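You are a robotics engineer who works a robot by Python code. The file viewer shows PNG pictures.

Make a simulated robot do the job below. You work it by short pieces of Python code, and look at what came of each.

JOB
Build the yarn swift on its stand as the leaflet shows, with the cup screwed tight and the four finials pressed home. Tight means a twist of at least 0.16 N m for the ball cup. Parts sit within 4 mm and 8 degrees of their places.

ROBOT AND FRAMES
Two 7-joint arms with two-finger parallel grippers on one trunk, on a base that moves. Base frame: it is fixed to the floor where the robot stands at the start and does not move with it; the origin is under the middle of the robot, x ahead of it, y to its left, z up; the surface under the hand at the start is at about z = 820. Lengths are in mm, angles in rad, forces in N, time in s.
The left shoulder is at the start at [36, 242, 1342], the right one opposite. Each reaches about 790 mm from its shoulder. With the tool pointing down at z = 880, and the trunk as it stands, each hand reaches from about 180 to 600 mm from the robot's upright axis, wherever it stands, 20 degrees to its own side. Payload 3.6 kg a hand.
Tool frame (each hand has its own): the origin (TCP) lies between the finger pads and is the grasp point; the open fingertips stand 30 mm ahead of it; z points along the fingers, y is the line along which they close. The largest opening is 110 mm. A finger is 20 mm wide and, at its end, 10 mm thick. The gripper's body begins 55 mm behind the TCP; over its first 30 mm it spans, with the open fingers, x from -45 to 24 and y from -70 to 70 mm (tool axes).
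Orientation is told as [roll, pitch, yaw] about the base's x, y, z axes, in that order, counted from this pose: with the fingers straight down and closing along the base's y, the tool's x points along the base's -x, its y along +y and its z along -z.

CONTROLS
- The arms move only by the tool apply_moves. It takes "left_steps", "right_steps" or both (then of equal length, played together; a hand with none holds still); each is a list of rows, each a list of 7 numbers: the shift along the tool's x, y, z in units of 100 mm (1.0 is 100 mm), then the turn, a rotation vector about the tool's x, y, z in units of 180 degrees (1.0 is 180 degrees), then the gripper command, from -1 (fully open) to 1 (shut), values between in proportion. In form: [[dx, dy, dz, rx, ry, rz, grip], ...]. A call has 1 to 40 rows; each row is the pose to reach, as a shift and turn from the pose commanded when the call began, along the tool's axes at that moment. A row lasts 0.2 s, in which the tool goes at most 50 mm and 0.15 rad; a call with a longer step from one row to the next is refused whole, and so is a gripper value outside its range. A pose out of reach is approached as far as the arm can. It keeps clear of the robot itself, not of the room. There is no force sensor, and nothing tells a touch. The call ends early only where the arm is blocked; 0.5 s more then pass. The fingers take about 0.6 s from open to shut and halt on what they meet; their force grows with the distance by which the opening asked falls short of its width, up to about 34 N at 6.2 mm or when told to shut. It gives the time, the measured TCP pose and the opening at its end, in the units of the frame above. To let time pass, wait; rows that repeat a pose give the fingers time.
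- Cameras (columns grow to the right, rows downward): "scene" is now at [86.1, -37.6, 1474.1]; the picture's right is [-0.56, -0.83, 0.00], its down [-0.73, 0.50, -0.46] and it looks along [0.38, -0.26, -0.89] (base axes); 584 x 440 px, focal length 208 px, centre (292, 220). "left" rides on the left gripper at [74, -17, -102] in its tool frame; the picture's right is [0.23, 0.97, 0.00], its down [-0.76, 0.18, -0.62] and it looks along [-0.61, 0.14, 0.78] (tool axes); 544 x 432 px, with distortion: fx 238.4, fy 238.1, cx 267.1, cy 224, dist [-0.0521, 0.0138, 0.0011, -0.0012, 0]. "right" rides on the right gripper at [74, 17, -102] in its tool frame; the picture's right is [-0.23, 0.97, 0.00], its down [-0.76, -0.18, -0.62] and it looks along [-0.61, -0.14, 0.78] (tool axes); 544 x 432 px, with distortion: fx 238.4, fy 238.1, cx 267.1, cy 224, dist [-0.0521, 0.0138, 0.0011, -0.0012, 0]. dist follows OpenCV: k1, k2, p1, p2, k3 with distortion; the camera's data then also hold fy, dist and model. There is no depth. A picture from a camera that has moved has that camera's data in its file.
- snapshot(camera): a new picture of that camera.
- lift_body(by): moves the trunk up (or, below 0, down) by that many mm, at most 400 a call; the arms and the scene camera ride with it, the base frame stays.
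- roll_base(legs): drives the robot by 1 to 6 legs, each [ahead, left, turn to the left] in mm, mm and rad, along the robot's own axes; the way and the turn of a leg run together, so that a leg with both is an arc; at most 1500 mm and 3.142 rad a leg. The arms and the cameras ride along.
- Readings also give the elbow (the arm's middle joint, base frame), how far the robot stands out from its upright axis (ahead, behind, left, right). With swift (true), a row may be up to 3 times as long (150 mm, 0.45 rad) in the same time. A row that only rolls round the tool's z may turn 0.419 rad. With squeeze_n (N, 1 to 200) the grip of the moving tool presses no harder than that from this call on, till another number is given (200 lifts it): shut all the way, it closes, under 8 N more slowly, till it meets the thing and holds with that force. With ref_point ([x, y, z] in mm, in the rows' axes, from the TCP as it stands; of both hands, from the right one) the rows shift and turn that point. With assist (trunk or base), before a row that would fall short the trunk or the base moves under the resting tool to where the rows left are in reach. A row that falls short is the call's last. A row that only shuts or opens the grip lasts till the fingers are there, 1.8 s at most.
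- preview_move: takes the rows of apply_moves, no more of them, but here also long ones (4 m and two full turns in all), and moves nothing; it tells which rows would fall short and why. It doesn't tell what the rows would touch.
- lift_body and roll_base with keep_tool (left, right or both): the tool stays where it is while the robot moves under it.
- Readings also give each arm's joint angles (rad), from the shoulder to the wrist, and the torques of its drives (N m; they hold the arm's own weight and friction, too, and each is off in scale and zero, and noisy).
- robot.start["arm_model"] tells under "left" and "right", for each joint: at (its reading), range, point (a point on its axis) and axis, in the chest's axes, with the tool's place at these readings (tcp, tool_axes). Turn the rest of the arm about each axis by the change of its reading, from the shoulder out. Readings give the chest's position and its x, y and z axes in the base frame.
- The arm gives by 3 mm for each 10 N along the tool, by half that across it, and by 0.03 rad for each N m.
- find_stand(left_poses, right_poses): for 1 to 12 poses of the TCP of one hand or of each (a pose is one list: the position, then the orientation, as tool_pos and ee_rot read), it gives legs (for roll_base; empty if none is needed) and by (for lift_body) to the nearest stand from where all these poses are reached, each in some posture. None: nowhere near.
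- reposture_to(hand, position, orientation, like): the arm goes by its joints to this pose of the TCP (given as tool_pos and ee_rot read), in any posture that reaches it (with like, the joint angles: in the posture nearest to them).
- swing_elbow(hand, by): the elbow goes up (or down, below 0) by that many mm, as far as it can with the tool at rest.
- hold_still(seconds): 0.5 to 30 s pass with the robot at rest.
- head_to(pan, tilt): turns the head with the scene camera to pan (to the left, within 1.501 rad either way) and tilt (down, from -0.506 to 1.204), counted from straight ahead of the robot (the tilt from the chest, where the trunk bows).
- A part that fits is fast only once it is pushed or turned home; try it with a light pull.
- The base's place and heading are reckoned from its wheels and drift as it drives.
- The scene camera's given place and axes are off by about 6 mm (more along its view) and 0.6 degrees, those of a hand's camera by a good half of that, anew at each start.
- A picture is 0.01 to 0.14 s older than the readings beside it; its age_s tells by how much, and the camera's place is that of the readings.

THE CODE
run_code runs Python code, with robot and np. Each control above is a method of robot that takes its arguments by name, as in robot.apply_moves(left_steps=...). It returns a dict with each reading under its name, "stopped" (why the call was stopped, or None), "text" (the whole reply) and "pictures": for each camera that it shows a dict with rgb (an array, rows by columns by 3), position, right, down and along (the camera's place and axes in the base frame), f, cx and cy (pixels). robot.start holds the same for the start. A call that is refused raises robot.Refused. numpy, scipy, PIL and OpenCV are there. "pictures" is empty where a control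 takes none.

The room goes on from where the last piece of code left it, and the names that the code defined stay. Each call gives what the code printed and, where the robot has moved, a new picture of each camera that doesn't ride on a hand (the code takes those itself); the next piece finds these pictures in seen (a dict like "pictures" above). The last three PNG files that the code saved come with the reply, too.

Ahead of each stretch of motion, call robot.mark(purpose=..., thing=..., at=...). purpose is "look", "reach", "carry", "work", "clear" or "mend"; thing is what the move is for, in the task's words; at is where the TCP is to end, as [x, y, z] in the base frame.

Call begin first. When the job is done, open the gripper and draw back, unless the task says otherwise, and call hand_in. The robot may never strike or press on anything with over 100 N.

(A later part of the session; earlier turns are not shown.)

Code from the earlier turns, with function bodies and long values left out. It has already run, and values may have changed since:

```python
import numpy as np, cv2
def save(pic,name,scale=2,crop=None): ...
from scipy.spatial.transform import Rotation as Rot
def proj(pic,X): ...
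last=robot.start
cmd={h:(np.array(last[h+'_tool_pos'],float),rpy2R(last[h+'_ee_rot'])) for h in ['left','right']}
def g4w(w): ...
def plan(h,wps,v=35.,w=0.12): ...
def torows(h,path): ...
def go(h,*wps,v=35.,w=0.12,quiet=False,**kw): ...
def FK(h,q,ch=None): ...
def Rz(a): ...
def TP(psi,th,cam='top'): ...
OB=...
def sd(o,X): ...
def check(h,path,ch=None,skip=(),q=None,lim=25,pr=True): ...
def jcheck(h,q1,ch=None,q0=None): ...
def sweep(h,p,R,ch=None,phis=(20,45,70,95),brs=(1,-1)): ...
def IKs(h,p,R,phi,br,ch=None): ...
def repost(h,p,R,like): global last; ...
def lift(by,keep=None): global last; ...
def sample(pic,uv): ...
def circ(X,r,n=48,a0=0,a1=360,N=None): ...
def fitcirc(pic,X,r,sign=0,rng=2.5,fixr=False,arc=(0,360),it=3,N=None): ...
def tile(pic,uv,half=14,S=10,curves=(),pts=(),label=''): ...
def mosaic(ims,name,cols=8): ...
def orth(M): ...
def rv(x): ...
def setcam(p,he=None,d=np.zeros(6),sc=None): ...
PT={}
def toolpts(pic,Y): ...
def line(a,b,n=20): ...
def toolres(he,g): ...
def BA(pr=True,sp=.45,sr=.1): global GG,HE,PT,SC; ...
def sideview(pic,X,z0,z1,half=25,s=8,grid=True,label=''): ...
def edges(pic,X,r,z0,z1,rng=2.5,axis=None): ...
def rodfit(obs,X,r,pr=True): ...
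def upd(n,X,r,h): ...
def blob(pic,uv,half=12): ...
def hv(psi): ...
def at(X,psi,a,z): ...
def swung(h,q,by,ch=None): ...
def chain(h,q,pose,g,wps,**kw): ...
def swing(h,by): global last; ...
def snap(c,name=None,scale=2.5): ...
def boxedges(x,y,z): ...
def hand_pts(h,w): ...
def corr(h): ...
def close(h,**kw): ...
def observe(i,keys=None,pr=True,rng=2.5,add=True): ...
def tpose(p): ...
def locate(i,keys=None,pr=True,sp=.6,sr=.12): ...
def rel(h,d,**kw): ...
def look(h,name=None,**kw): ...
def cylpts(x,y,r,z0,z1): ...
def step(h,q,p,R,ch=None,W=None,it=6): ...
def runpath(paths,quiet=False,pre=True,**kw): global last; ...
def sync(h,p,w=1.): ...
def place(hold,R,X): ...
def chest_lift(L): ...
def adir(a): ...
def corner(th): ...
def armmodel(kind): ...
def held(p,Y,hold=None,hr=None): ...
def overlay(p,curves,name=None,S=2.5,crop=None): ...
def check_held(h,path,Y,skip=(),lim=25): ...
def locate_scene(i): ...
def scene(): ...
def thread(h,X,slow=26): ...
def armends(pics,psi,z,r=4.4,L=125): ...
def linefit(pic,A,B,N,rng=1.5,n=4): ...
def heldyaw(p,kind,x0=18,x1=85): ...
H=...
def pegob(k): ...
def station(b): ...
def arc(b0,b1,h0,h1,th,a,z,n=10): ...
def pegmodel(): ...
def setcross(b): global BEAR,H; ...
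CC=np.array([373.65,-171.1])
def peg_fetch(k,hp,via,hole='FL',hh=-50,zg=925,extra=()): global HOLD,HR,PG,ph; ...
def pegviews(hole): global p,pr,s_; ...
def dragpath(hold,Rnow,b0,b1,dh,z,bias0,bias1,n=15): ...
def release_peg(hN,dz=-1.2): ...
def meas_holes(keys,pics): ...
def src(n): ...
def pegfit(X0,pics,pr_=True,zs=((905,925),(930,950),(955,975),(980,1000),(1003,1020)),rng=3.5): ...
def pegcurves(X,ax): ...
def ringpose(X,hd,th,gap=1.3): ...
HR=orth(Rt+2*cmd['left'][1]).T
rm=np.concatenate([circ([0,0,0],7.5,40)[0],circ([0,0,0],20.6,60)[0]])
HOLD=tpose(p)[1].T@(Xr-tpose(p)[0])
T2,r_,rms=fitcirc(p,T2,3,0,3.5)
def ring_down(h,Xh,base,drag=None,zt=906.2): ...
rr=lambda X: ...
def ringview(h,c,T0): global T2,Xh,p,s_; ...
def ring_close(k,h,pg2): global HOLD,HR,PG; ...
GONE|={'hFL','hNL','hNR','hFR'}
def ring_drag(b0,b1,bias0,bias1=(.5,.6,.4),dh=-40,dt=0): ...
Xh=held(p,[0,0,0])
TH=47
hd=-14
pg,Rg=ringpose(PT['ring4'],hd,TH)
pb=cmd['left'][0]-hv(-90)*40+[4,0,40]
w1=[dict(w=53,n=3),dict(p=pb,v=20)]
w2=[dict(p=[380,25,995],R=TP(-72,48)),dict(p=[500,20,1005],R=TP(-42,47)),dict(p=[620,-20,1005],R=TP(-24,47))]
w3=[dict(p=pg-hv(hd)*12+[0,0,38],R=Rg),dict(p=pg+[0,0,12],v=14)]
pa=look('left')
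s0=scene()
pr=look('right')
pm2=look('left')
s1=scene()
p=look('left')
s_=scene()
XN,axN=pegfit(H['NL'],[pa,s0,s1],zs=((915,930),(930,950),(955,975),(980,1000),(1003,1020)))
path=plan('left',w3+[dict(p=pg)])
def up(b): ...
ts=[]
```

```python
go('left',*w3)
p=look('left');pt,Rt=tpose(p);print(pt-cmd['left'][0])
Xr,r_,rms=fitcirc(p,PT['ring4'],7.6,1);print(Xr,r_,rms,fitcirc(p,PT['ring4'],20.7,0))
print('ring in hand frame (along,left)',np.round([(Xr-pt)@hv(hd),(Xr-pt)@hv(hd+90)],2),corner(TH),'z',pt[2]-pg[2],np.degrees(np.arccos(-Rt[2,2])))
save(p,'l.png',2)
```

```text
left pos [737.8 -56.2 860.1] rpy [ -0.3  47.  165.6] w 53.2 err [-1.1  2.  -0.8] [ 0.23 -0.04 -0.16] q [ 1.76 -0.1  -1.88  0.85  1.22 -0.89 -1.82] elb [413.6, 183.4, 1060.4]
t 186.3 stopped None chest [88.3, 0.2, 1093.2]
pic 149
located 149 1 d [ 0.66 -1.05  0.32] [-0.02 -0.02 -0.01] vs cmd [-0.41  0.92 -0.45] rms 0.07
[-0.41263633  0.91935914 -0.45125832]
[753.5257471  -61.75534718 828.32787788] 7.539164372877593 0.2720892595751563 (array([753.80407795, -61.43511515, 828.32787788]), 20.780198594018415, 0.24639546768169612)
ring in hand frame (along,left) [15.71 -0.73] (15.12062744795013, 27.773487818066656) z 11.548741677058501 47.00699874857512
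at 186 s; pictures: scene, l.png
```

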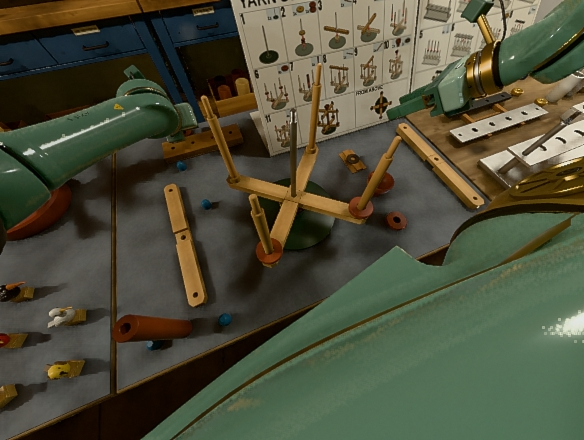

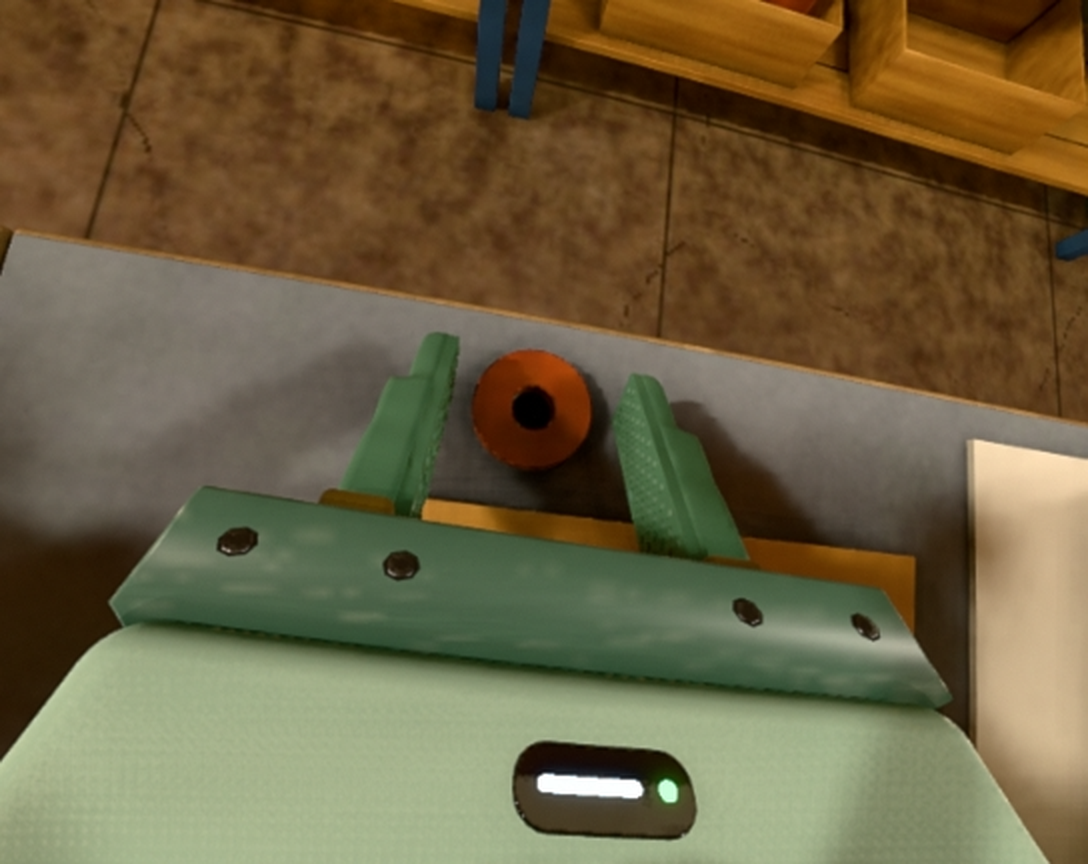

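```python
pg2=pg+hv(hd)*.5+hv(hd+90)*-.6+[0,0,.1]
ring_close('ring4','left',pg2)
setcross(36.6);GONE|={'hFL','hNL','hNR','hFR'};pegob('FL')
PTOP=np.r_[H['FL'][:2],1053.6]
hh=-50;Rh=Rz(hh-hd)@cmd['left'][1];ph=place(HOLD,Rh,PTOP+[0,0,8.5+6])-[0,.6,0]
wps=[dict(p=pg2+[2,0,30],v=12),dict(p=pg2+[-30,4,44]),dict(p=[590,-25,892],R=Rz(-14)@cmd['left'][1])]
path=plan('left',wps);check('left',path,lim=25,skip=('table',));check_held('left',path,np.r_[circ([0,0,0],21)[0],circ([0,0,-9],21)[0]]@HR.T+HOLD,lim=25)
robot.mark(purpose='carry',thing='red ring',at=list(map(float,place(HOLD,Rh,[474,-96.6,906.3]))))
go('left',*wps)
cl,cr=cmd['left'],cmd['right']
lift(220)
print(cmd['left'][0]-cl[0],cmd['right'][0]-cr[0])
p=look('left');s_=scene();print(ph)
mosaic([tile(p,proj(p,held(p,[0,0,0])),55,7,[held(p,rm)])],'m.png',1)
```

```text
left pos [737.5 -58.5 848.8] rpy [ -0.4  47.3 165.4] w 38.8 err [-1.7  0.4 -0.2] [ 0.2  -0.33 -0.35] q [ 1.73 -0.11 -1.89  0.82  1.2  -0.86 -1.82] elb [414.7, 180.3, 1053.3]
t 187.9 stopped None chest [88.0, 0.2, 1093.2]
pic 150
located 150 0 d [0. 0. 0.] [0. 0. 0.] vs cmd [-1.71  0.37 -0.17] rms None
[752.98 -62.46 828.33] 7.592391925332893 0.18372059885758238 [752.75 -62.34 828.33] 20.97441673732053 0.35062290320963857
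HOLD [-4.27941027  0.06888664 25.53770579]
  rows 9 ikerr 0.0 margin [1.1  0.29 0.71 0.71 1.62 1.73 1.14] min|j6| 0.89 qend [ 1.87  0.32 -1.84  1.8   1.04 -1.14 -1.47] elbow [ 412.  314. 1096.]
  clear: [(('fing', 'rack'), 17, 0), (('body', 'rack'), 24, 0)]
  clear: [(('held', 'table'), 10, 0), (('held', 'rack'), 17, 3), (('held', 'fin2'), 23, 7)]
left pos [589.7 -24.3 892. ] rpy [ -0.3  47.  151.7] w 38.8 err [-0.3  0.7  0. ] [ 0.19 -0.15 -0.03] q [ 1.92  0.31 -1.91  1.81  1.03 -1.1  -1.44] elb [412.5, 312.4, 1109.6]
t 190.2 stopped None chest [88.5, -0.4, 1092.0]
left pos [ 590.3  -23.6 1110. ] rpy [ -0.4  46.9 151.6] w 38.8 err [0. 0. 0.] [0. 0. 0.] q [ 1.66  0.26 -1.85  1.52  1.1  -0.94 -1.74] elb [347.8, 294.9, 1315.7]
right pos [ 386.4 -460.4 1178.5] rpy [  -0.4   44.6 -164.9] w 46.1 err [0. 0. 0.] [0. 0. 0.] q [ 0.26  2.23 -0.73  2.17 -0.48  0.16 -0.87] elb [23.9, -500.3, 1488.5]
t 193.4 stopped None chest [22.7, -0.9, 1313.6]
[[0.9983, 0.0, -0.0587], [0.0, 1.0, 0.0002], [0.0587, -0.0002, 0.9983]] [629.0, 270.0, 363.0, 575.0] [-427.0, 337.0]
[  0.3   1.4 218. ] [  1.4  -0.4 218.5]
pic 151
located 151 3 d [-0.44 -0.14  0.06] [0.03 0.04 0.02] vs cmd [-0.44 -0.14  0.06] rms 0.19
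pic 152
scene 152 9 [-0.4  0.   0.1]
[ 463.92555723  -85.05586542 1088.64643601]
at 193 s; pictures: scene, g.png, m.png
```

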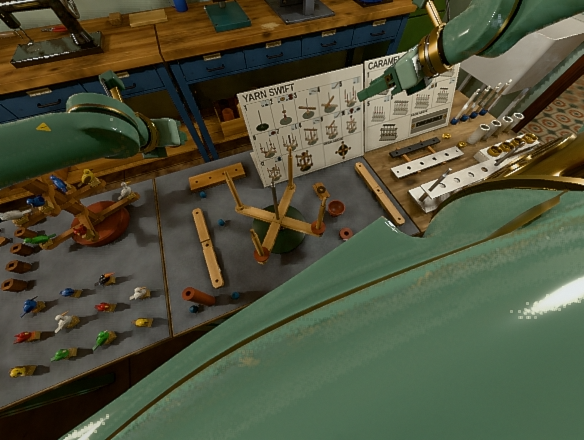

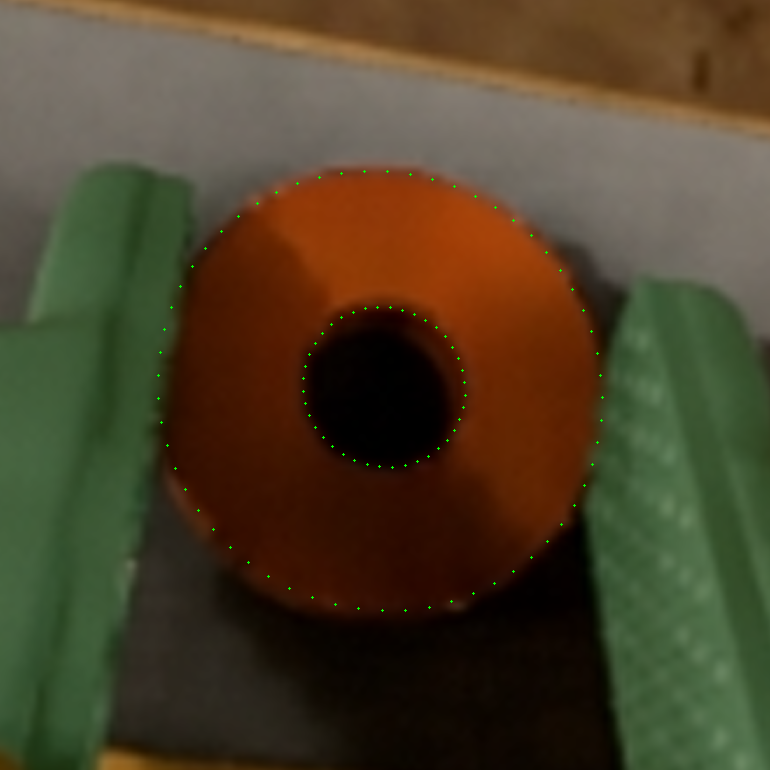

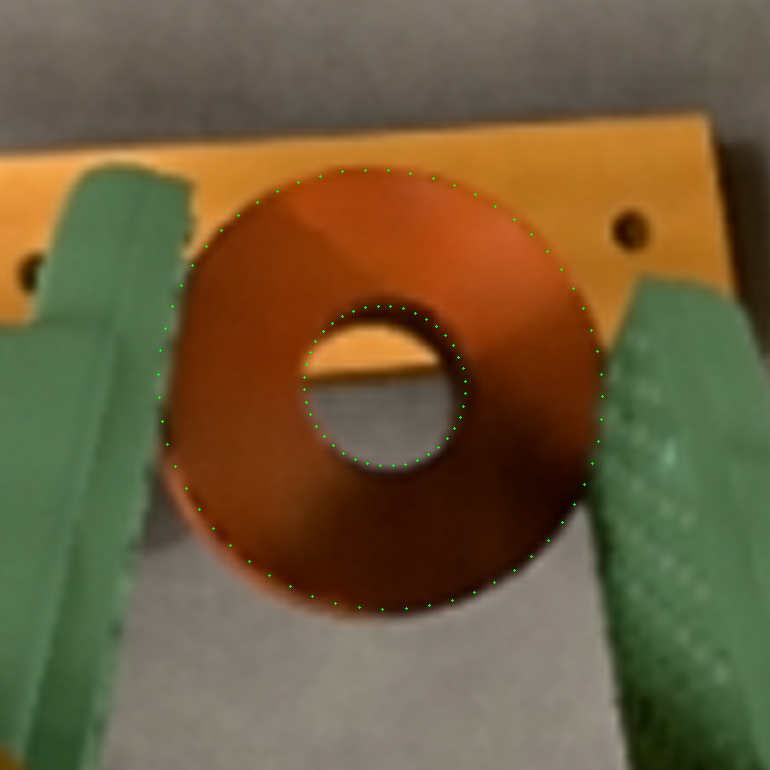

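```python
cmd['left']=(cl[0]+[0,0,218.4],cl[1]);cmd['right']=(cr[0]+[0,0,218.4],cr[1])
wps=[dict(p=ph+[14,10,14],R=Rh,v=35),dict(p=ph,v=10)]
path=plan('left',wps);check('left',path,lim=25,skip=('table',));check_held('left',path,np.r_[circ([0,0,0],21)[0],circ([0,0,-9],21)[0]]@HR.T+HOLD,lim=25)
go('left',*wps)
c=up(36.6);ringview('left',c,PTOP)
```

```text
rows 7 ikerr 0.0 margin [1.31 0.67 0.71 0.67 1.79 1.94 1.16] min|j6| 0.85 qend [ 1.61  0.27 -1.86  1.84  0.95 -0.9  -1.78] elbow [ 350.  298. 1299.]
  clear: [(('fing', 'PFL'), 6, 6)]
  clear: [(('held', 'PFL'), 12, 5)]
left pos [ 462.7  -83.8 1089.6] rpy [  0.1  46.6 129.7] w 38.8 err [-1.2  1.3  1. ] [ 0.27  0.33 -0.37] q [ 1.62  0.27 -1.86  1.84  0.97 -0.9  -1.79] elb [349.3, 300.5, 1300.7]
t 195.3 stopped None chest [22.3, -1.0, 1313.7]
pic 153
located 153 5 d [ 0.37 -0.1  -0.05] [-0.03 -0.09  0.16] vs cmd [-0.86  1.16  0.9 ] rms 0.07
pic 154
scene 154 9 [-0.3  0.1  0. ]
ring [ 473.01  -95.96 1068.91] fit [ 472.77  -95.77 1068.91] 20.98 0.19 top [ 473.39  -95.49 1053.6 ] 3.85 0.25
at 195 s; pictures: scene, m.png
```

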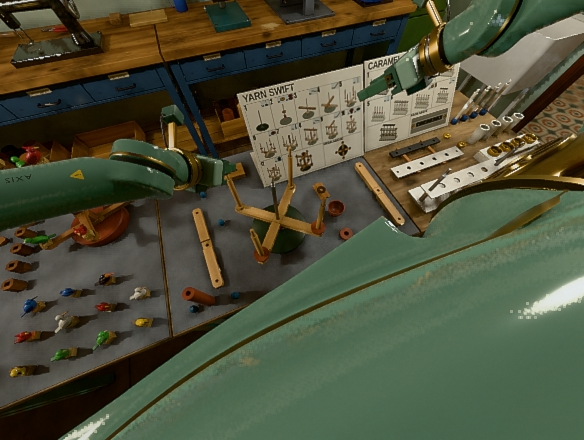

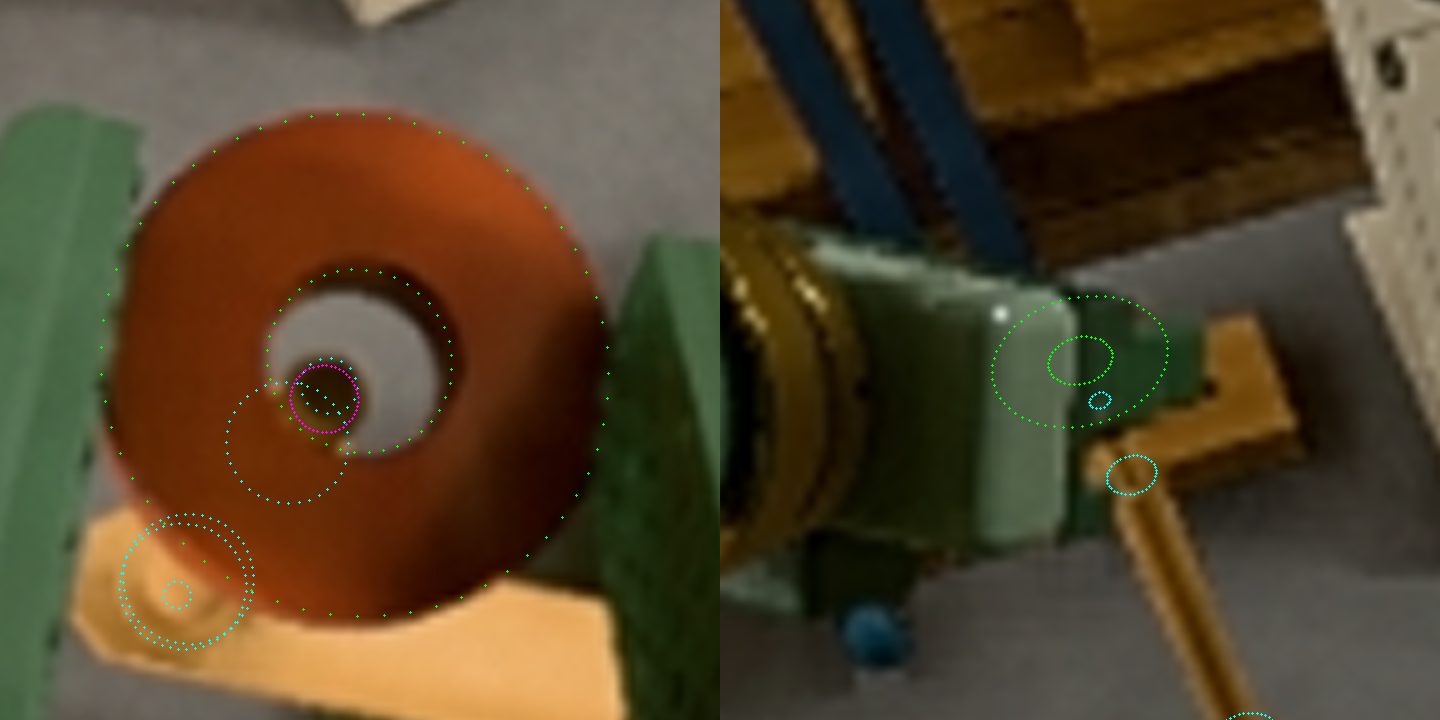

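```python
dz=1025.6+3+8.5-Xh[2]
go('left',rel('left',[.7,-.5,dz],v=10));ringview('left',c,PTOP)
```

```text
left pos [ 464.3  -84.7 1057.1] rpy [ -0.2  46.7 129.8] w 38.8 err [-0.3  0.9  0.3] [ 0.31  0.1  -0.1 ] q [ 1.54  0.26 -1.88  1.8   0.88 -0.87 -1.78] elb [348.3, 294.9, 1279.2]
t 196.4 stopped None chest [22.3, -0.9, 1313.7]
pic 155
located 155 6 d [0.2  0.54 0.4 ] [-0.03  0.09 -0.03] vs cmd [-0.12  1.4   0.66] rms 0.21
pic 156
scene 156 9 [-0.4  0.  -0.1]
ring [ 474.48  -96.2  1036.86] fit [ 474.28  -96.04 1036.86] 20.96 0.19 top [ 473.51  -96.95 1053.6 ] 3.04 0.18
at 196 s; pictures: scene, m.png
```

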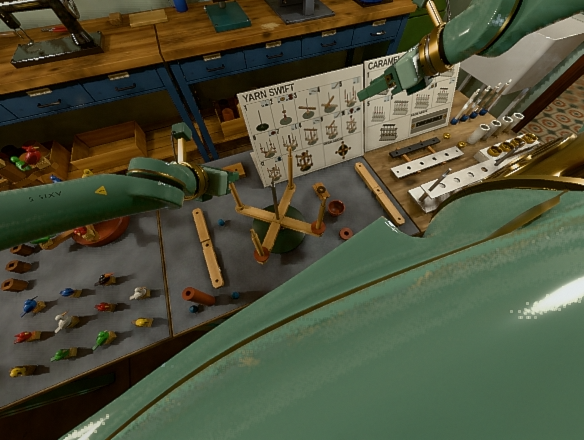

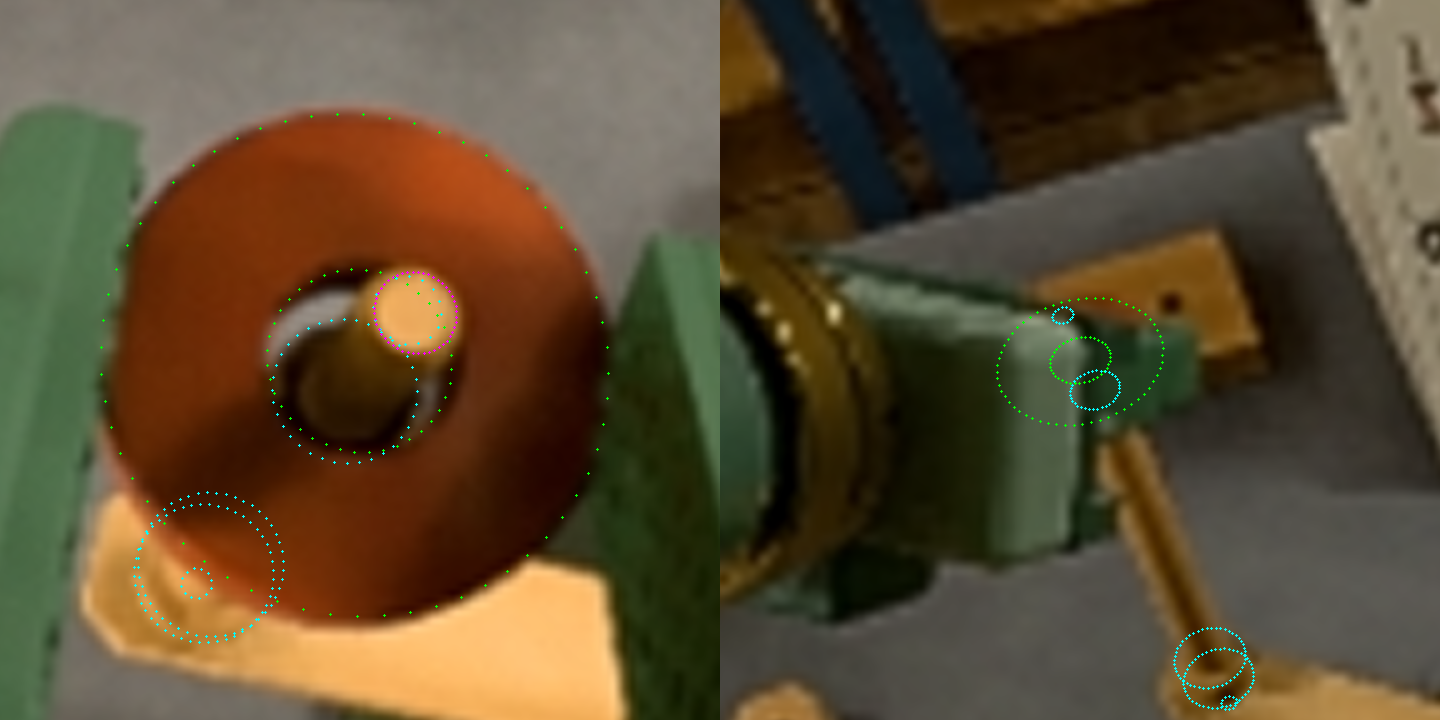

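```python
go('left',rel('left',[-.9,-.7,-1.5]),rel('left',[-1,-.8,-16],v=4));ringview('left',c,T2)
Xb,r2,rms2=fitcirc(p,Xh,20.6,0)
assert np.linalg.norm(Xb-Xh)<.7 and abs(r2-20.95)<.25 and abs(tpose(p)[0][2]-cmd['left'][0][2])<1.5
bias=tpose(p)[0]-cmd['left'][0];Rn=cmd['left'][1];Rl=Rot.from_rotvec(hv(40)*np.radians(-1.5)).as_matrix()@Rn
base=np.r_[H['FL'][:2],0]+[-.2,0,0];b_=np.array([0,1.,.3])
wps=[dict(p=place(HOLD,Rl,base+[0,0,916])-b_,R=Rl,v=22),dict(p=place(HOLD,Rl,base+[0,0,906.5])-b_,v=4)]
print(bias,cmd['left'][0],wps[-1]['p']);check('left',plan('left',wps),skip=('PFL','LA','LB'),lim=40)
go('left',*wps)
p=look('left');Xh=held(p,[0,0,0]);print(Xh,fitcirc(p,Xh,20.8,0))
mosaic([tile(p,proj(p,Xh),60,6,[held(p,rm)])],'g.png',1)
```

```text
left pos [ 463.8  -85.  1041.4] rpy [ -0.1  46.6 129.8] w 38.8 err [0.2 1.4 0.6] [ 0.37  0.21 -0.08] q [ 1.5   0.25 -1.88  1.78  0.83 -0.86 -1.78] elb [345.3, 293.8, 1265.3]
t 197.6 stopped None chest [22.3, -0.9, 1313.7]
pic 157
located 157 5 d [ 0.04 -0.18  0.29] [-0.1   0.02 -0.06] vs cmd [0.21 1.18 0.85] rms 0.07
pic 158
scene 158 9 [-0.4  0.1  0. ]
ring [ 473.81  -97.22 1021.05] fit [ 473.62  -97.14 1021.05] 20.92 0.29 top [ 473.86  -96.95 1053.6 ] 3.05 0.3
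[0.21391737 1.17585525 0.85415488] [ 463.62555723  -86.35586542 1040.83899982] [463.38330951 -85.04799047 926.32688464]
  rows 8 ikerr 0.0 margin [1.53 0.62 0.67 0.77 2.11 2.02 1.23] min|j6| 0.69 qend [ 1.21  0.21 -1.9   1.53  0.46 -0.69 -1.77] elbow [ 321.  280. 1177.]
  clear: []
left pos [464.2 -84.5 927.2] rpy [  0.   48.1 129.7] w 38.8 err [0.8 0.5 0.9] [ 0.33  0.27 -0.28] q [ 1.22  0.21 -1.91  1.53  0.47 -0.69 -1.78] elb [320.2, 280.9, 1180.6]
t 199.5 stopped None chest [22.2, -1.0, 1313.7]
pic 159
located 159 3 d [-0.02  0.26 -0.14] [-0.04 -0.01 -0.01] vs cmd [0.8  0.81 0.73] rms 0.13
[474.44490105 -96.71382547 906.82191268] (array([474.38000524, -96.72498205, 906.82191268]), 20.911460706637182, 0.36404738981897317)
at 200 s; pictures: scene, m.png, g.png
```

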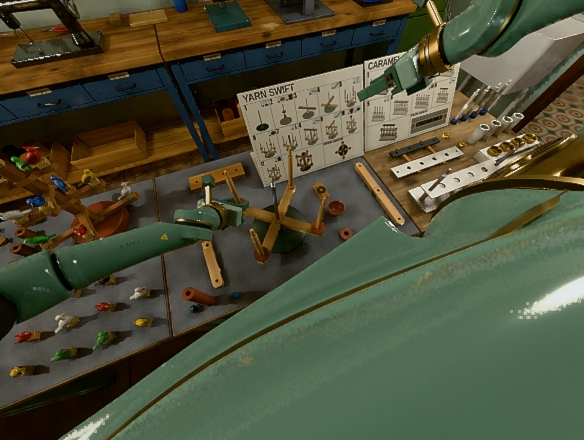

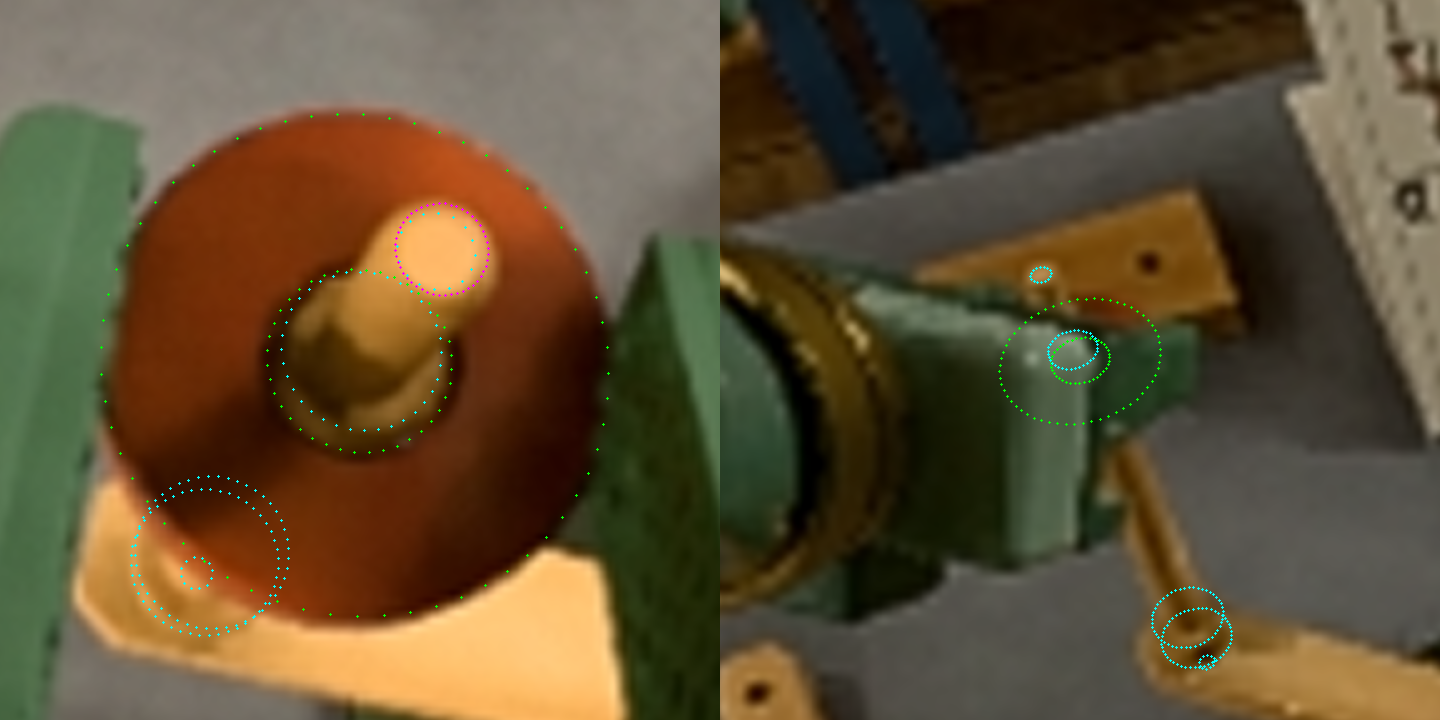

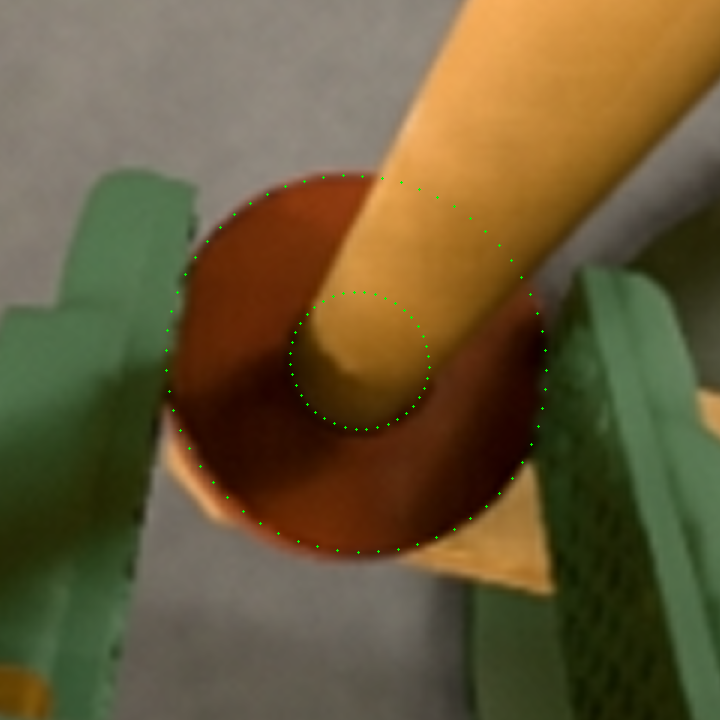

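```python
pb=cmd['left'][0]-hv(-50)*45+[0,0,42]
robot.mark(purpose='clear',thing='red ring',at=list(map(float,pb)))
go('left',dict(w=53,n=3),dict(p=pb,v=22))
pa=look('left');s_=scene();pr=look('right')
for k in H: OB['R'+k]=('cyl',H[k][0],H[k][1],21,897,907)
del OB['RFR']
print('ring3',fitcirc(pr,PT['ring3'],7.6,1) if 0<proj(pr,PT['ring3'])[0]<544 else None,fitcirc(s_,PT['ring3'],7.6,1),PT['ring3'])
for hd in (45,60,75):
    pg,Rg=ringpose(PT['ring3'],hd,48)
    wps=[dict(p=[300,-440,1060],R=TP((15+hd)/2+8,47)),dict(p=pg-hv(hd)*25+[0,0,60],R=Rg,w=54),dict(p=pg+[0,0,12],v=18)]
    path=plan('right',wps);print(hd);check('right',path,lim=45,skip=('table',));print(robot.preview_move(right_steps=torows('right',path))['text'][:400])
XA,axA=pegfit(H['FL'],[pa,s_],zs=((915,930),(930,950),(955,975),(980,1000),(1003,1020)))
mosaic([tile(pa,proj(pa,XA+[0,0,20]),45,6,[rr(XA)]),tile(pr,(272,216),216,1.25,[])],'m.png',3)
```

```text
left pos [435.6 -50.  969. ] rpy [ -0.3  48.3 129.9] w 53.5 err [1.1 0.6 0.7] [ 0.28 -0.02  0.1 ] q [ 1.28  0.37 -1.89  1.82  0.51 -0.84 -1.71] elb [323.6, 327.7, 1202.1]
t 201.6 stopped None chest [22.4, -1.1, 1313.7]
pic 160
located 160 4 d [-0.7   0.01 -0.09] [-0.06  0.05 -0.06] vs cmd [0.44 0.59 0.58] rms 0.05
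pic 161
scene 161 8 [-0.4  0.2  0.2]
pic 162
located 162 3 d [-0.24 -0.15  0.09] [0.01 0.06 0.03] vs cmd [ 1.16 -0.75  1.29] rms 0.05
ring3 (array([ 234.4186856 , -336.95435354,  828.40628795]), 7.93764980217156, 0.2707236871148704) (array([ 230.72667834, -338.48025491,  828.40628795]), 7.611601487367681, 0.038262007680422094) [ 231.22243334 -338.16431394  828.40628795]
45
  rows 15 ikerr 212.4 margin [1.04 0.41 0.   0.32 2.24 2.45 0.13] min|j6| 0.18 qend [ 1.93  1.89 -2.57  2.06  0.21  0.18 -2.87] elbow [ -31. -543. 1265.]
  clear: [(('fing', 'ring3'), 7, 14), (('fing', 'cup'), 18, 14)]
right hand would fall short: row 11, 12, 13, 14, 15 (row 11: joint 3, 7 at its end (1 is at the shoulder); short by 12.0 mm and 0.0 rad; another posture of the arm reaches the last pose; with assist the robot looks for a place from which the rows are in reach)
60
  rows 15 ikerr 18.8 margin [1.56 0.43 0.23 0.34 2.23 2.29 0.  ] min|j6| 0.22 qend [ 0.69  1.45 -1.9   1.82  0.39  0.44 -3.  ] elbow [  72. -549. 1255.]
  clear: [(('fing', 'ring3'), 7, 14), (('fing', 'cup'), 16, 14)]
every row is in reach
75
  rows 16 ikerr 0.0 margin [1.55 0.42 0.68 0.35 2.23 2.14 0.31] min|j6| 0.24 qend [ 0.73  1.42 -1.85  1.73 -0.26  0.59 -2.7 ] elbow [  82. -547. 1250.]
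  clear: [(('fing', 'ring3'), 7, 15), (('fing', 'cup'), 15, 15)]
every row is in reach
peg [474.6  -95.91 885.6 ] lean deg [-0.33 -0.01] r 125.87 b 36.68 hw [6.6 6.7 6.8 6.8 6.9 7.6 7.8 6.4 7.3 7.6]
at 202 s; pictures: scene, m.png
```

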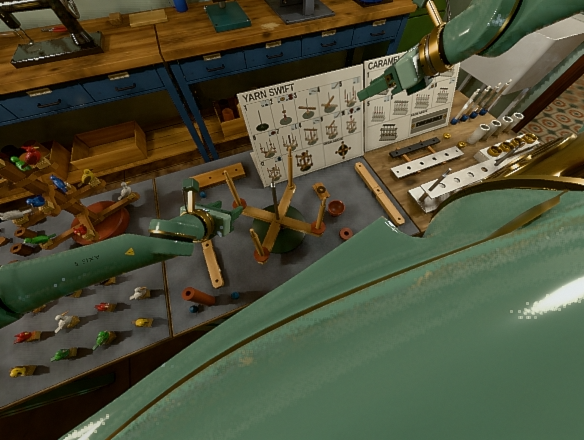

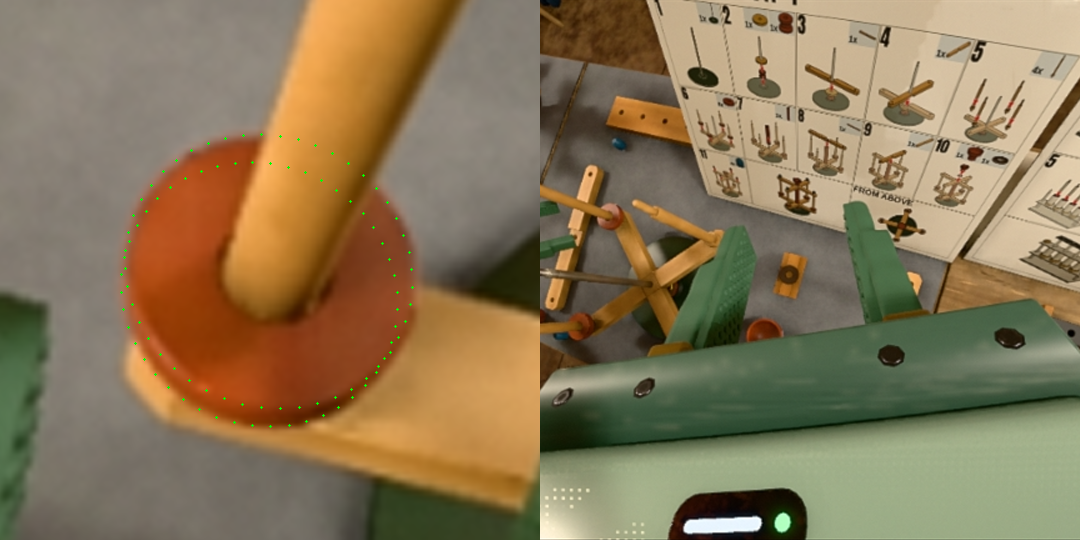

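```python
hd=60;TH=48
pg,Rg=ringpose(PT['ring3'],hd,TH);p0=pg-hv(hd)*30+[0,0,90]
for phi in (60,75,90):
    q1,m,c_,E,d=IKs('right',p0,Rg,phi,1);print(phi,np.round(q1,2),round(m,2),np.round(E))
q1=IKs('right',p0,Rg,72,1)[0]
jcheck('right',q1)
FRtop=np.r_[H['FR'][:2],0];hh=50
q,ps,g_=chain('right',q1,(p0,Rg),g4w(54),[dict(p=pg+[0,0,12],v=20),dict(p=pg)],lim=45,skip=('table',))
pt_,Rt_=ringpose(FRtop,hh,TH);pt_[2]=1089
q,ps,g_=chain('right',q,ps,g4w(40),[dict(p=pg+[0,-4,24],v=12),dict(p=[270,-385,960]),dict(p=[400,-325,1085],R=Rt_),dict(p=pt_+[-8,-8,14]),dict(p=pt_,v=10)],lim=45,skip=('table',))
q,ps,g_=chain('right',q,ps,g4w(40),[dict(p=np.r_[pt_[:2],926])],lim=45,skip=('table',))
```

```text
60 [-0.66  0.4   0.68  2.02 -2.15  1.74 -1.99] 0.49 [-126. -382. 1088.]
75 [-0.81  0.58  0.59  2.02 -1.9   1.44 -1.88] 0.35 [-135. -426. 1131.]
90 [-0.95  0.76  0.53  2.02 -1.65  1.16 -1.82] 0.2 [-128. -468. 1176.]
[ 386. -460. 1180.] [ 0.68  0.19 -0.71] [  27. -501. 1489.]
[ 392. -401. 1143.] [ 0.57  0.39 -0.72] [  52. -525. 1447.]
[ 388. -351. 1117.] [ 0.47  0.55 -0.69] [  68. -543. 1399.]
[ 379. -315. 1097.] [ 0.37  0.66 -0.65] [  73. -552. 1348.]
[ 369. -291. 1081.] [ 0.31  0.74 -0.6 ] [  68. -554. 1297.]
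[ 358. -281. 1066.] [ 0.28  0.78 -0.56] [  51. -549. 1248.]
[ 345. -284. 1047.] [ 0.28  0.8  -0.53] [  25. -536. 1204.]
[ 328. -297. 1025.] [ 0.31  0.79 -0.53] [  -8. -516. 1168.]
[ 302. -320.  998.] [ 0.34  0.76 -0.55] [ -48. -489. 1142.]
[ 264. -348.  968.] [ 0.37  0.71 -0.6 ] [ -91. -456. 1126.]
[ 208. -378.  939.] [ 0.37  0.64 -0.67] [-134. -418. 1122.]
  clear: [(('fing', 'PNR'), -5, 7), (('fing', 'PFR'), 14, 5), (('body', 'PNR'), 54, 6), (('fing', 'cup'), 58, 10), (('fing', 'RNR'), 65, 8), (('fing', 'spindle'), 76, 4)]
  rows 6 ikerr 0.0 margin [0.41 0.85 2.   0.53 0.81 1.37 0.99] min|j6| 1.41 qend [-0.59  0.45  0.39  1.78 -2.05  1.41 -2.01] elbow [-104. -388. 1077.]
  clear: [(('fing', 'ring3'), 5, 5), (('fing', 'cup'), 16, 4)]
  rows 16 ikerr 0.0 margin [0.52 0.86 2.01 0.39 0.5  1.21 1.01] min|j6| 1.42 qend [ 0.17  0.73  0.08  2.09 -2.36  1.62 -0.96] elbow [  96. -453. 1087.]
  clear: [(('fing', 'ring3'), 0, 0), (('fing', 'PFR'), 13, 15), (('fing', 'cup'), 19, 3)]
  rows 5 ikerr 0.0 margin [1.16 0.94 2.49 0.47 0.49 1.3  1.74] min|j6| 1.31 qend [ 0.01  0.54  0.01  1.76 -2.34  1.31 -1.26] elbow [  58. -403. 1044.]
  clear: [(('fing', 'PFR'), 11, 0), (('fing', 'LA'), 12, 4), (('cam', 'PFR'), 14, 4), (('body', 'PFR'), 35, 2)]
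at 202 s; pictures: none, as the robot has not moved
```

```python
for p0,h0,phi in (([215,-470,1000],55,80),([230,-500,1020],50,85),([200,-450,1010],60,85)):
    p0=np.array(p0,float);R0_=TP(h0,48)
    q1,m,c_,E,d=IKs('right',p0,R0_,phi,1);print(p0,phi,np.round(q1,2),round(m,2),np.round(E),round(d))
    jcheck('right',q1)
    chain('right',q1,(p0,R0_),g4w(50),[dict(p=pg-hv(hd)*20+[0,0,55],R=Rg,w=54),dict(p=pg+[0,0,12],v=20),dict(p=pg)],lim=45,skip=('table',))
```

```text
[ 215. -470. 1000.] 80 [-0.92  0.74  0.85  1.88 -1.67  1.52 -1.92] 0.23 [-126. -469. 1177.] 401
[ 386. -460. 1180.] [ 0.68  0.19 -0.71] [  27. -501. 1489.]
[ 397. -405. 1151.] [ 0.58  0.38 -0.72] [  54. -522. 1453.]
[ 399. -360. 1130.] [ 0.49  0.53 -0.7 ] [  71. -538. 1412.]
[ 396. -329. 1115.] [ 0.4   0.64 -0.66] [  78. -549. 1367.]
[ 389. -313. 1103.] [ 0.35  0.71 -0.61] [  74. -554. 1322.]
[ 381. -311. 1092.] [ 0.32  0.76 -0.57] [  60. -554. 1279.]
[ 369. -324. 1078.] [ 0.32  0.77 -0.54] [  35. -548. 1241.]
[ 350. -350. 1060.] [ 0.35  0.77 -0.54] [   2. -536. 1211.]
[ 320. -385. 1039.] [ 0.38  0.74 -0.56] [ -38. -519. 1189.]
[ 276. -427. 1018.] [ 0.41  0.68 -0.6 ] [ -82. -497. 1177.]
[ 215. -470. 1000.] [ 0.43  0.61 -0.67] [-126. -469. 1177.]
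  clear: [(('fing', 'PFR'), 39, 5), (('fing', 'PNR'), 45, 6)]
  rows 8 ikerr 0.0 margin [0.3  0.87 1.8  0.57 0.84 1.34 1.  ] min|j6| 1.38 qend [-0.6   0.47  0.38  1.78 -2.02  1.38 -2.  ] elbow [-105. -394. 1081.]
  clear: [(('fing', 'ring3'), 5, 7), (('fing', 'cup'), 16, 6)]
[ 230. -500. 1020.] 85 [-1.01  0.84  0.92  1.83 -1.52  1.41 -1.85] 0.14 [-118. -490. 1205.] 413
[ 386. -460. 1180.] [ 0.68  0.19 -0.71] [  27. -501. 1489.]
[ 400. -409. 1153.] [ 0.59  0.37 -0.72] [  55. -521. 1456.]
[ 404. -366. 1132.] [ 0.5   0.51 -0.7 ] [  74. -536. 1417.]
[ 404. -337. 1118.] [ 0.43  0.62 -0.66] [  82. -547. 1375.]
[ 400. -322. 1106.] [ 0.38  0.69 -0.61] [  78. -553. 1333.]
[ 393. -323. 1095.] [ 0.36  0.74 -0.57] [  64. -554. 1293.]
[ 382. -338. 1083.] [ 0.37  0.75 -0.55] [  40. -551. 1258.]
[ 363. -367. 1067.] [ 0.39  0.75 -0.54] [   8. -543. 1230.]
[ 334. -406. 1049.] [ 0.43  0.71 -0.56] [ -31. -530. 1211.]
[ 290. -452. 1032.] [ 0.46  0.65 -0.6 ] [ -74. -512. 1203.]
[ 230. -500. 1020.] [ 0.48  0.57 -0.67] [-118. -490. 1205.]
  clear: [(('fing', 'PFR'), 53, 5), (('fing', 'PNR'), 64, 6)]
  rows 10 ikerr 0.0 margin [0.23 0.88 1.72 0.58 0.85 1.39 1.01] min|j6| 1.37 qend [-0.61  0.48  0.37  1.78 -2.01  1.37 -1.99] elbow [-105. -396. 1082.]
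  clear: [(('fing', 'ring3'), 5, 9), (('fing', 'cup'), 16, 8)]
[ 200. -450. 1010.] 85 [-1.03  0.76  0.88  1.96 -1.61  1.5  -1.96] 0.12 [-136. -474. 1198.] 384
[ 386. -460. 1180.] [ 0.68  0.19 -0.71] [  27. -501. 1489.]
[ 395. -402. 1148.] [ 0.57  0.38 -0.72] [  55. -522. 1454.]
[ 393. -354. 1125.] [ 0.47  0.54 -0.7 ] [  74. -538. 1412.]
[ 386. -320. 1109.] [ 0.37  0.65 -0.66] [  81. -549. 1368.]
[ 376. -301. 1097.] [ 0.31  0.73 -0.61] [  76. -554. 1323.]
[ 365. -297. 1086.] [ 0.28  0.78 -0.56] [  59. -554. 1281.]
[ 351. -308. 1073.] [ 0.27  0.8  -0.53] [  32. -548. 1245.]
[ 331. -332. 1058.] [ 0.29  0.8  -0.53] [  -3. -538. 1217.]
[ 301. -366. 1040.] [ 0.33  0.77 -0.55] [ -45. -522. 1199.]
[ 258. -406. 1022.] [ 0.36  0.72 -0.6 ] [ -90. -500. 1193.]
[ 200. -450. 1010.] [ 0.37  0.64 -0.67] [-136. -474. 1198.]
  clear: [(('fing', 'PNR'), 20, 6), (('fing', 'PFR'), 26, 5)]
  rows 8 ikerr 0.0 margin [0.24 0.88 1.79 0.54 0.84 1.35 1.01] min|j6| 1.37 qend [-0.61  0.48  0.37  1.78 -2.02  1.37 -1.99] elbow [-105. -395. 1082.]
  clear: [(('fing', 'ring3'), 5, 7), (('fing', 'cup'), 16, 6)]
at 202 s; pictures: none, as the robot has not moved
```

```python
src('swung')
def seqR(q,ps,hd,hh,TH=48):
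    pg,Rg=ringpose(PT['ring3'],hd,TH)
    print(' pick');q,ps,g_=chain('right',q,ps,g4w(50),[dict(p=pg-hv(hd)*25+[0,0,60],R=Rg,w=54),dict(p=pg,v=18)],lim=30,skip=('table','ring3'))
    pt_,Rt_=ringpose(H['FR'],hh,TH);pt_[2]=1089
    print(' top');q,ps,g_=chain('right',q,ps,g4w(40),[dict(p=pg+[0,-4,24],v=12),dict(p=[270,-385,960]),dict(p=[400,-325,1085],R=Rt_),dict(p=pt_+[-8,-8,14]),dict(p=pt_,v=10)],lim=30,skip=('table','ring3'))
    print(' low');q,ps,g_=chain('right',q,ps,g4w(40),[dict(p=np.r_[pt_[:2],926])],lim=30,skip=('table','ring3'))
    print(' toB');q,ps,g_=chain('right',q,ps,g4w(50),[dict(p=ps[0]-hv(hh)*50+[0,0,45]),dict(p=[330,-450,960],R=TP(20,42)),dict(p=at([292.7,-540.7],-12.1,52,890),R=TP(-12.1,38)),dict(p=at([292.7,-540.7],-12.1,52,852))],lim=30,skip=('table','ring3'))
    return q,ps
q0=np.array(last['right_joint angles'])
for h1,hd,hh in ((70,75,65),(80,85,75)):
    print('elbow high',h1,hd,hh)
    q,ps,g_=chain('right',q0,cmd['right'],g4w(46),[dict(p=[290,-440,1040],R=TP(h1,47))],lim=45)
    seqR(q,ps,hd,hh)
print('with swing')
q,ps,g_=chain('right',q0,cmd['right'],g4w(46),[dict(p=[290,-440,1040],R=TP(60,47))],lim=45)
qs=IKs('right',*ps,72,1)[0];print(np.round(qs,2),FK('right',qs)[2][3])
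seqR(qs,ps,60,50)
```

```text
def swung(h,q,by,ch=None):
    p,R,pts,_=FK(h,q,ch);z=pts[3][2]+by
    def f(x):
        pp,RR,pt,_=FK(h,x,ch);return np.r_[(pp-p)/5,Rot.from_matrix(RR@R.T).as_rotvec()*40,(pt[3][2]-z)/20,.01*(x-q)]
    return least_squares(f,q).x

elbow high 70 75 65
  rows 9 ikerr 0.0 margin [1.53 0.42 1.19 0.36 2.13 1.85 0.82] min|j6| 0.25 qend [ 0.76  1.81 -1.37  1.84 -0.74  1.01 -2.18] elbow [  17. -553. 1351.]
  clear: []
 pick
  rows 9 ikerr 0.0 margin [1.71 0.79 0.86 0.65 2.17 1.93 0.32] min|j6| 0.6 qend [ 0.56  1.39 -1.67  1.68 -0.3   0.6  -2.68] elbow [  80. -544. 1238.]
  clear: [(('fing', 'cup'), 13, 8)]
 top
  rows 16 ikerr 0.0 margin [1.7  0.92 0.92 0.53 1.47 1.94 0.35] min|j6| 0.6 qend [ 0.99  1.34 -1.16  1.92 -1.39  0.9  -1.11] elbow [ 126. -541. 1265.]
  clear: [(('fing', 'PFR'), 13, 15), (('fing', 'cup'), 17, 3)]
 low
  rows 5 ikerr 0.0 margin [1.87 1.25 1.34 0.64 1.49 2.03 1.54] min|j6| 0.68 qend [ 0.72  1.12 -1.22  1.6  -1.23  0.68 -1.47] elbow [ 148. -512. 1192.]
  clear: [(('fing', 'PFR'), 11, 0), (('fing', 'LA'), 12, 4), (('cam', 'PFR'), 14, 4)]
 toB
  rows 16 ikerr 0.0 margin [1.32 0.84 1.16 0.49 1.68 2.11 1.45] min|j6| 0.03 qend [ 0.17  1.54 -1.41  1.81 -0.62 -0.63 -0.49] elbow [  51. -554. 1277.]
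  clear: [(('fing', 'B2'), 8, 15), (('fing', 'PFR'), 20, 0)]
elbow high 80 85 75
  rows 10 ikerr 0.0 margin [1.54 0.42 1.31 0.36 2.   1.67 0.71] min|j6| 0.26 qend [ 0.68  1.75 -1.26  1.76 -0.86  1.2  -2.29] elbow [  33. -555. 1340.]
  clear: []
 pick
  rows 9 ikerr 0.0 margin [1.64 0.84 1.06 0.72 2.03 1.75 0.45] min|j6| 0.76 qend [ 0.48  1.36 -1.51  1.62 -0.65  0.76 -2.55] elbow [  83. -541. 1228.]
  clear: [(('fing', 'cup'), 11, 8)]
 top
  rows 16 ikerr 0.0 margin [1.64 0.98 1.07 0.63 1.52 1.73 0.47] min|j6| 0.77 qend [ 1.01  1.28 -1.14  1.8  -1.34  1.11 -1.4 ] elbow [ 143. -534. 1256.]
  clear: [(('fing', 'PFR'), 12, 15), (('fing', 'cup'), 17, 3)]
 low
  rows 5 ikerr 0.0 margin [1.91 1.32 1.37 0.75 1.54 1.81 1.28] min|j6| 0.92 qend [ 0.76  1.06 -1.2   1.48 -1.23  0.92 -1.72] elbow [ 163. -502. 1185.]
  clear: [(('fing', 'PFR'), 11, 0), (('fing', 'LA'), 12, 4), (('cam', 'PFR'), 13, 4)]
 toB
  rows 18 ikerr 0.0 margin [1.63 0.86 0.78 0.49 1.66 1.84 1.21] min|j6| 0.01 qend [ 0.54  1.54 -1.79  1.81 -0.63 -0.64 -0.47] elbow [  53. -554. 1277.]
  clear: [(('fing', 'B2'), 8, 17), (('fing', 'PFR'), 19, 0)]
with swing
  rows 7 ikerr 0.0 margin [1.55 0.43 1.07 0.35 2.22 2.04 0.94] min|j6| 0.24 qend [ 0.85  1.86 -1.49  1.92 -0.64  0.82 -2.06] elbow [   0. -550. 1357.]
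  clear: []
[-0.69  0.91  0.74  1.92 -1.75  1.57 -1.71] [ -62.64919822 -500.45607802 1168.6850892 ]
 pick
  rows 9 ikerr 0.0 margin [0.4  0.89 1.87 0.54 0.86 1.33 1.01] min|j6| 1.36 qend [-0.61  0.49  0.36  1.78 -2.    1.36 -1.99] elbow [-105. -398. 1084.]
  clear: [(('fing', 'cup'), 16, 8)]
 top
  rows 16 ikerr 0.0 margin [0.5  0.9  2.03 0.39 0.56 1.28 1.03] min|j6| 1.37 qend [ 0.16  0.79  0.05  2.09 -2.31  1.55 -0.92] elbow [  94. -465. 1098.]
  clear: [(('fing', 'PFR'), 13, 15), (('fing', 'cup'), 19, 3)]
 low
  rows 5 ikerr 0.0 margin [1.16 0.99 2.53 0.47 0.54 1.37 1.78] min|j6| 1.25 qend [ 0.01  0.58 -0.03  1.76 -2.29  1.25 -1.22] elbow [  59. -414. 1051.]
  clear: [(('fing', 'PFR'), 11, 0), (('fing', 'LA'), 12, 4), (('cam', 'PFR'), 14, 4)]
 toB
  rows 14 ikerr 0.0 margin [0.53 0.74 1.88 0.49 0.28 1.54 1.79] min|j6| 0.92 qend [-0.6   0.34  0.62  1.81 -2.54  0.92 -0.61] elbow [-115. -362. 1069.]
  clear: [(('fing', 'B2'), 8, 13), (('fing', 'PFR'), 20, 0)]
at 202 s; pictures: none, as the robot has not moved
```

```python
hd=78;TH=48
pg,Rg=ringpose(PT['ring3'],hd,TH)
wps=[dict(p=[290,-440,1040],R=TP(72,47)),dict(p=pg-hv(hd)*25+[0,0,60],R=Rg,w=53),dict(p=pg+[0,0,12],v=18)]
path=plan('right',wps);check('right',path+[(pg,Rg,path[-1][2])],lim=45,skip=('table',));t=robot.preview_move(right_steps=torows('right',path+[(pg,Rg,path[-1][2])]))['text'];print(t[:400])
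assert 'every row is in reach' in t
robot.mark(purpose='reach',thing='red ring',at=list(map(float,pg)))
go('right',*wps)
p=look('right');pt,Rt=tpose(p);print(pt-cmd['right'][0])
Xr,r_,rms=fitcirc(p,PT['ring3'],7.6,1);print(Xr,r_,rms,fitcirc(p,PT['ring3'],20.7,0))
print('ring in hand frame (along,left)',np.round([(Xr-pt)@hv(hd),(Xr-pt)@hv(hd+90)],2),corner(TH),'z',pt[2]-pg[2],np.degrees(np.arccos(-Rt[2,2])))
save(p,'r.png',2)
```

```text
rows 19 ikerr 0.0 margin [1.54 0.42 0.91 0.36 2.1  1.82 0.37] min|j6| 0.25 qend [ 0.54  1.38 -1.62  1.66 -0.42  0.65 -2.63] elbow [  81. -544. 1235.]
  clear: [(('fing', 'ring3'), 5, 18), (('fing', 'cup'), 12, 18), (('body', 'cup'), 38, 18)]
every row is in reach
right pos [ 227.8 -353.9  861.4] rpy [  -0.3   48.2 -102.3] w 53.0 err [-0.2 -0.5  0.8] [ 0.28  0.14 -0.06] q [ 0.54  1.42 -1.6   1.7  -0.45  0.65 -2.6 ] elb [75.6, -547.4, 1248.5]
t 205.6 stopped None chest [20.8, 0.3, 1312.8]
pic 163
located 163 1 d [ 0.55  0.1  -0.01] [ 0.   -0.01 -0.01] vs cmd [ 0.37 -0.37  0.78] rms 0.03
[ 0.37346388 -0.37389545  0.78326369]
[ 231.24120248 -338.18455754  828.40628795] 7.66383645905953 0.2621106287602173 (array([ 231.47906539, -338.45882117,  828.40628795]), 20.983997109189648, 0.3344253441415866)
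ring in hand frame (along,left) [15.88  0.42] (15.603038700733245, 27.505366445539686) z 12.783263689313117 48.24842594148637
at 206 s; pictures: scene, r.png
```

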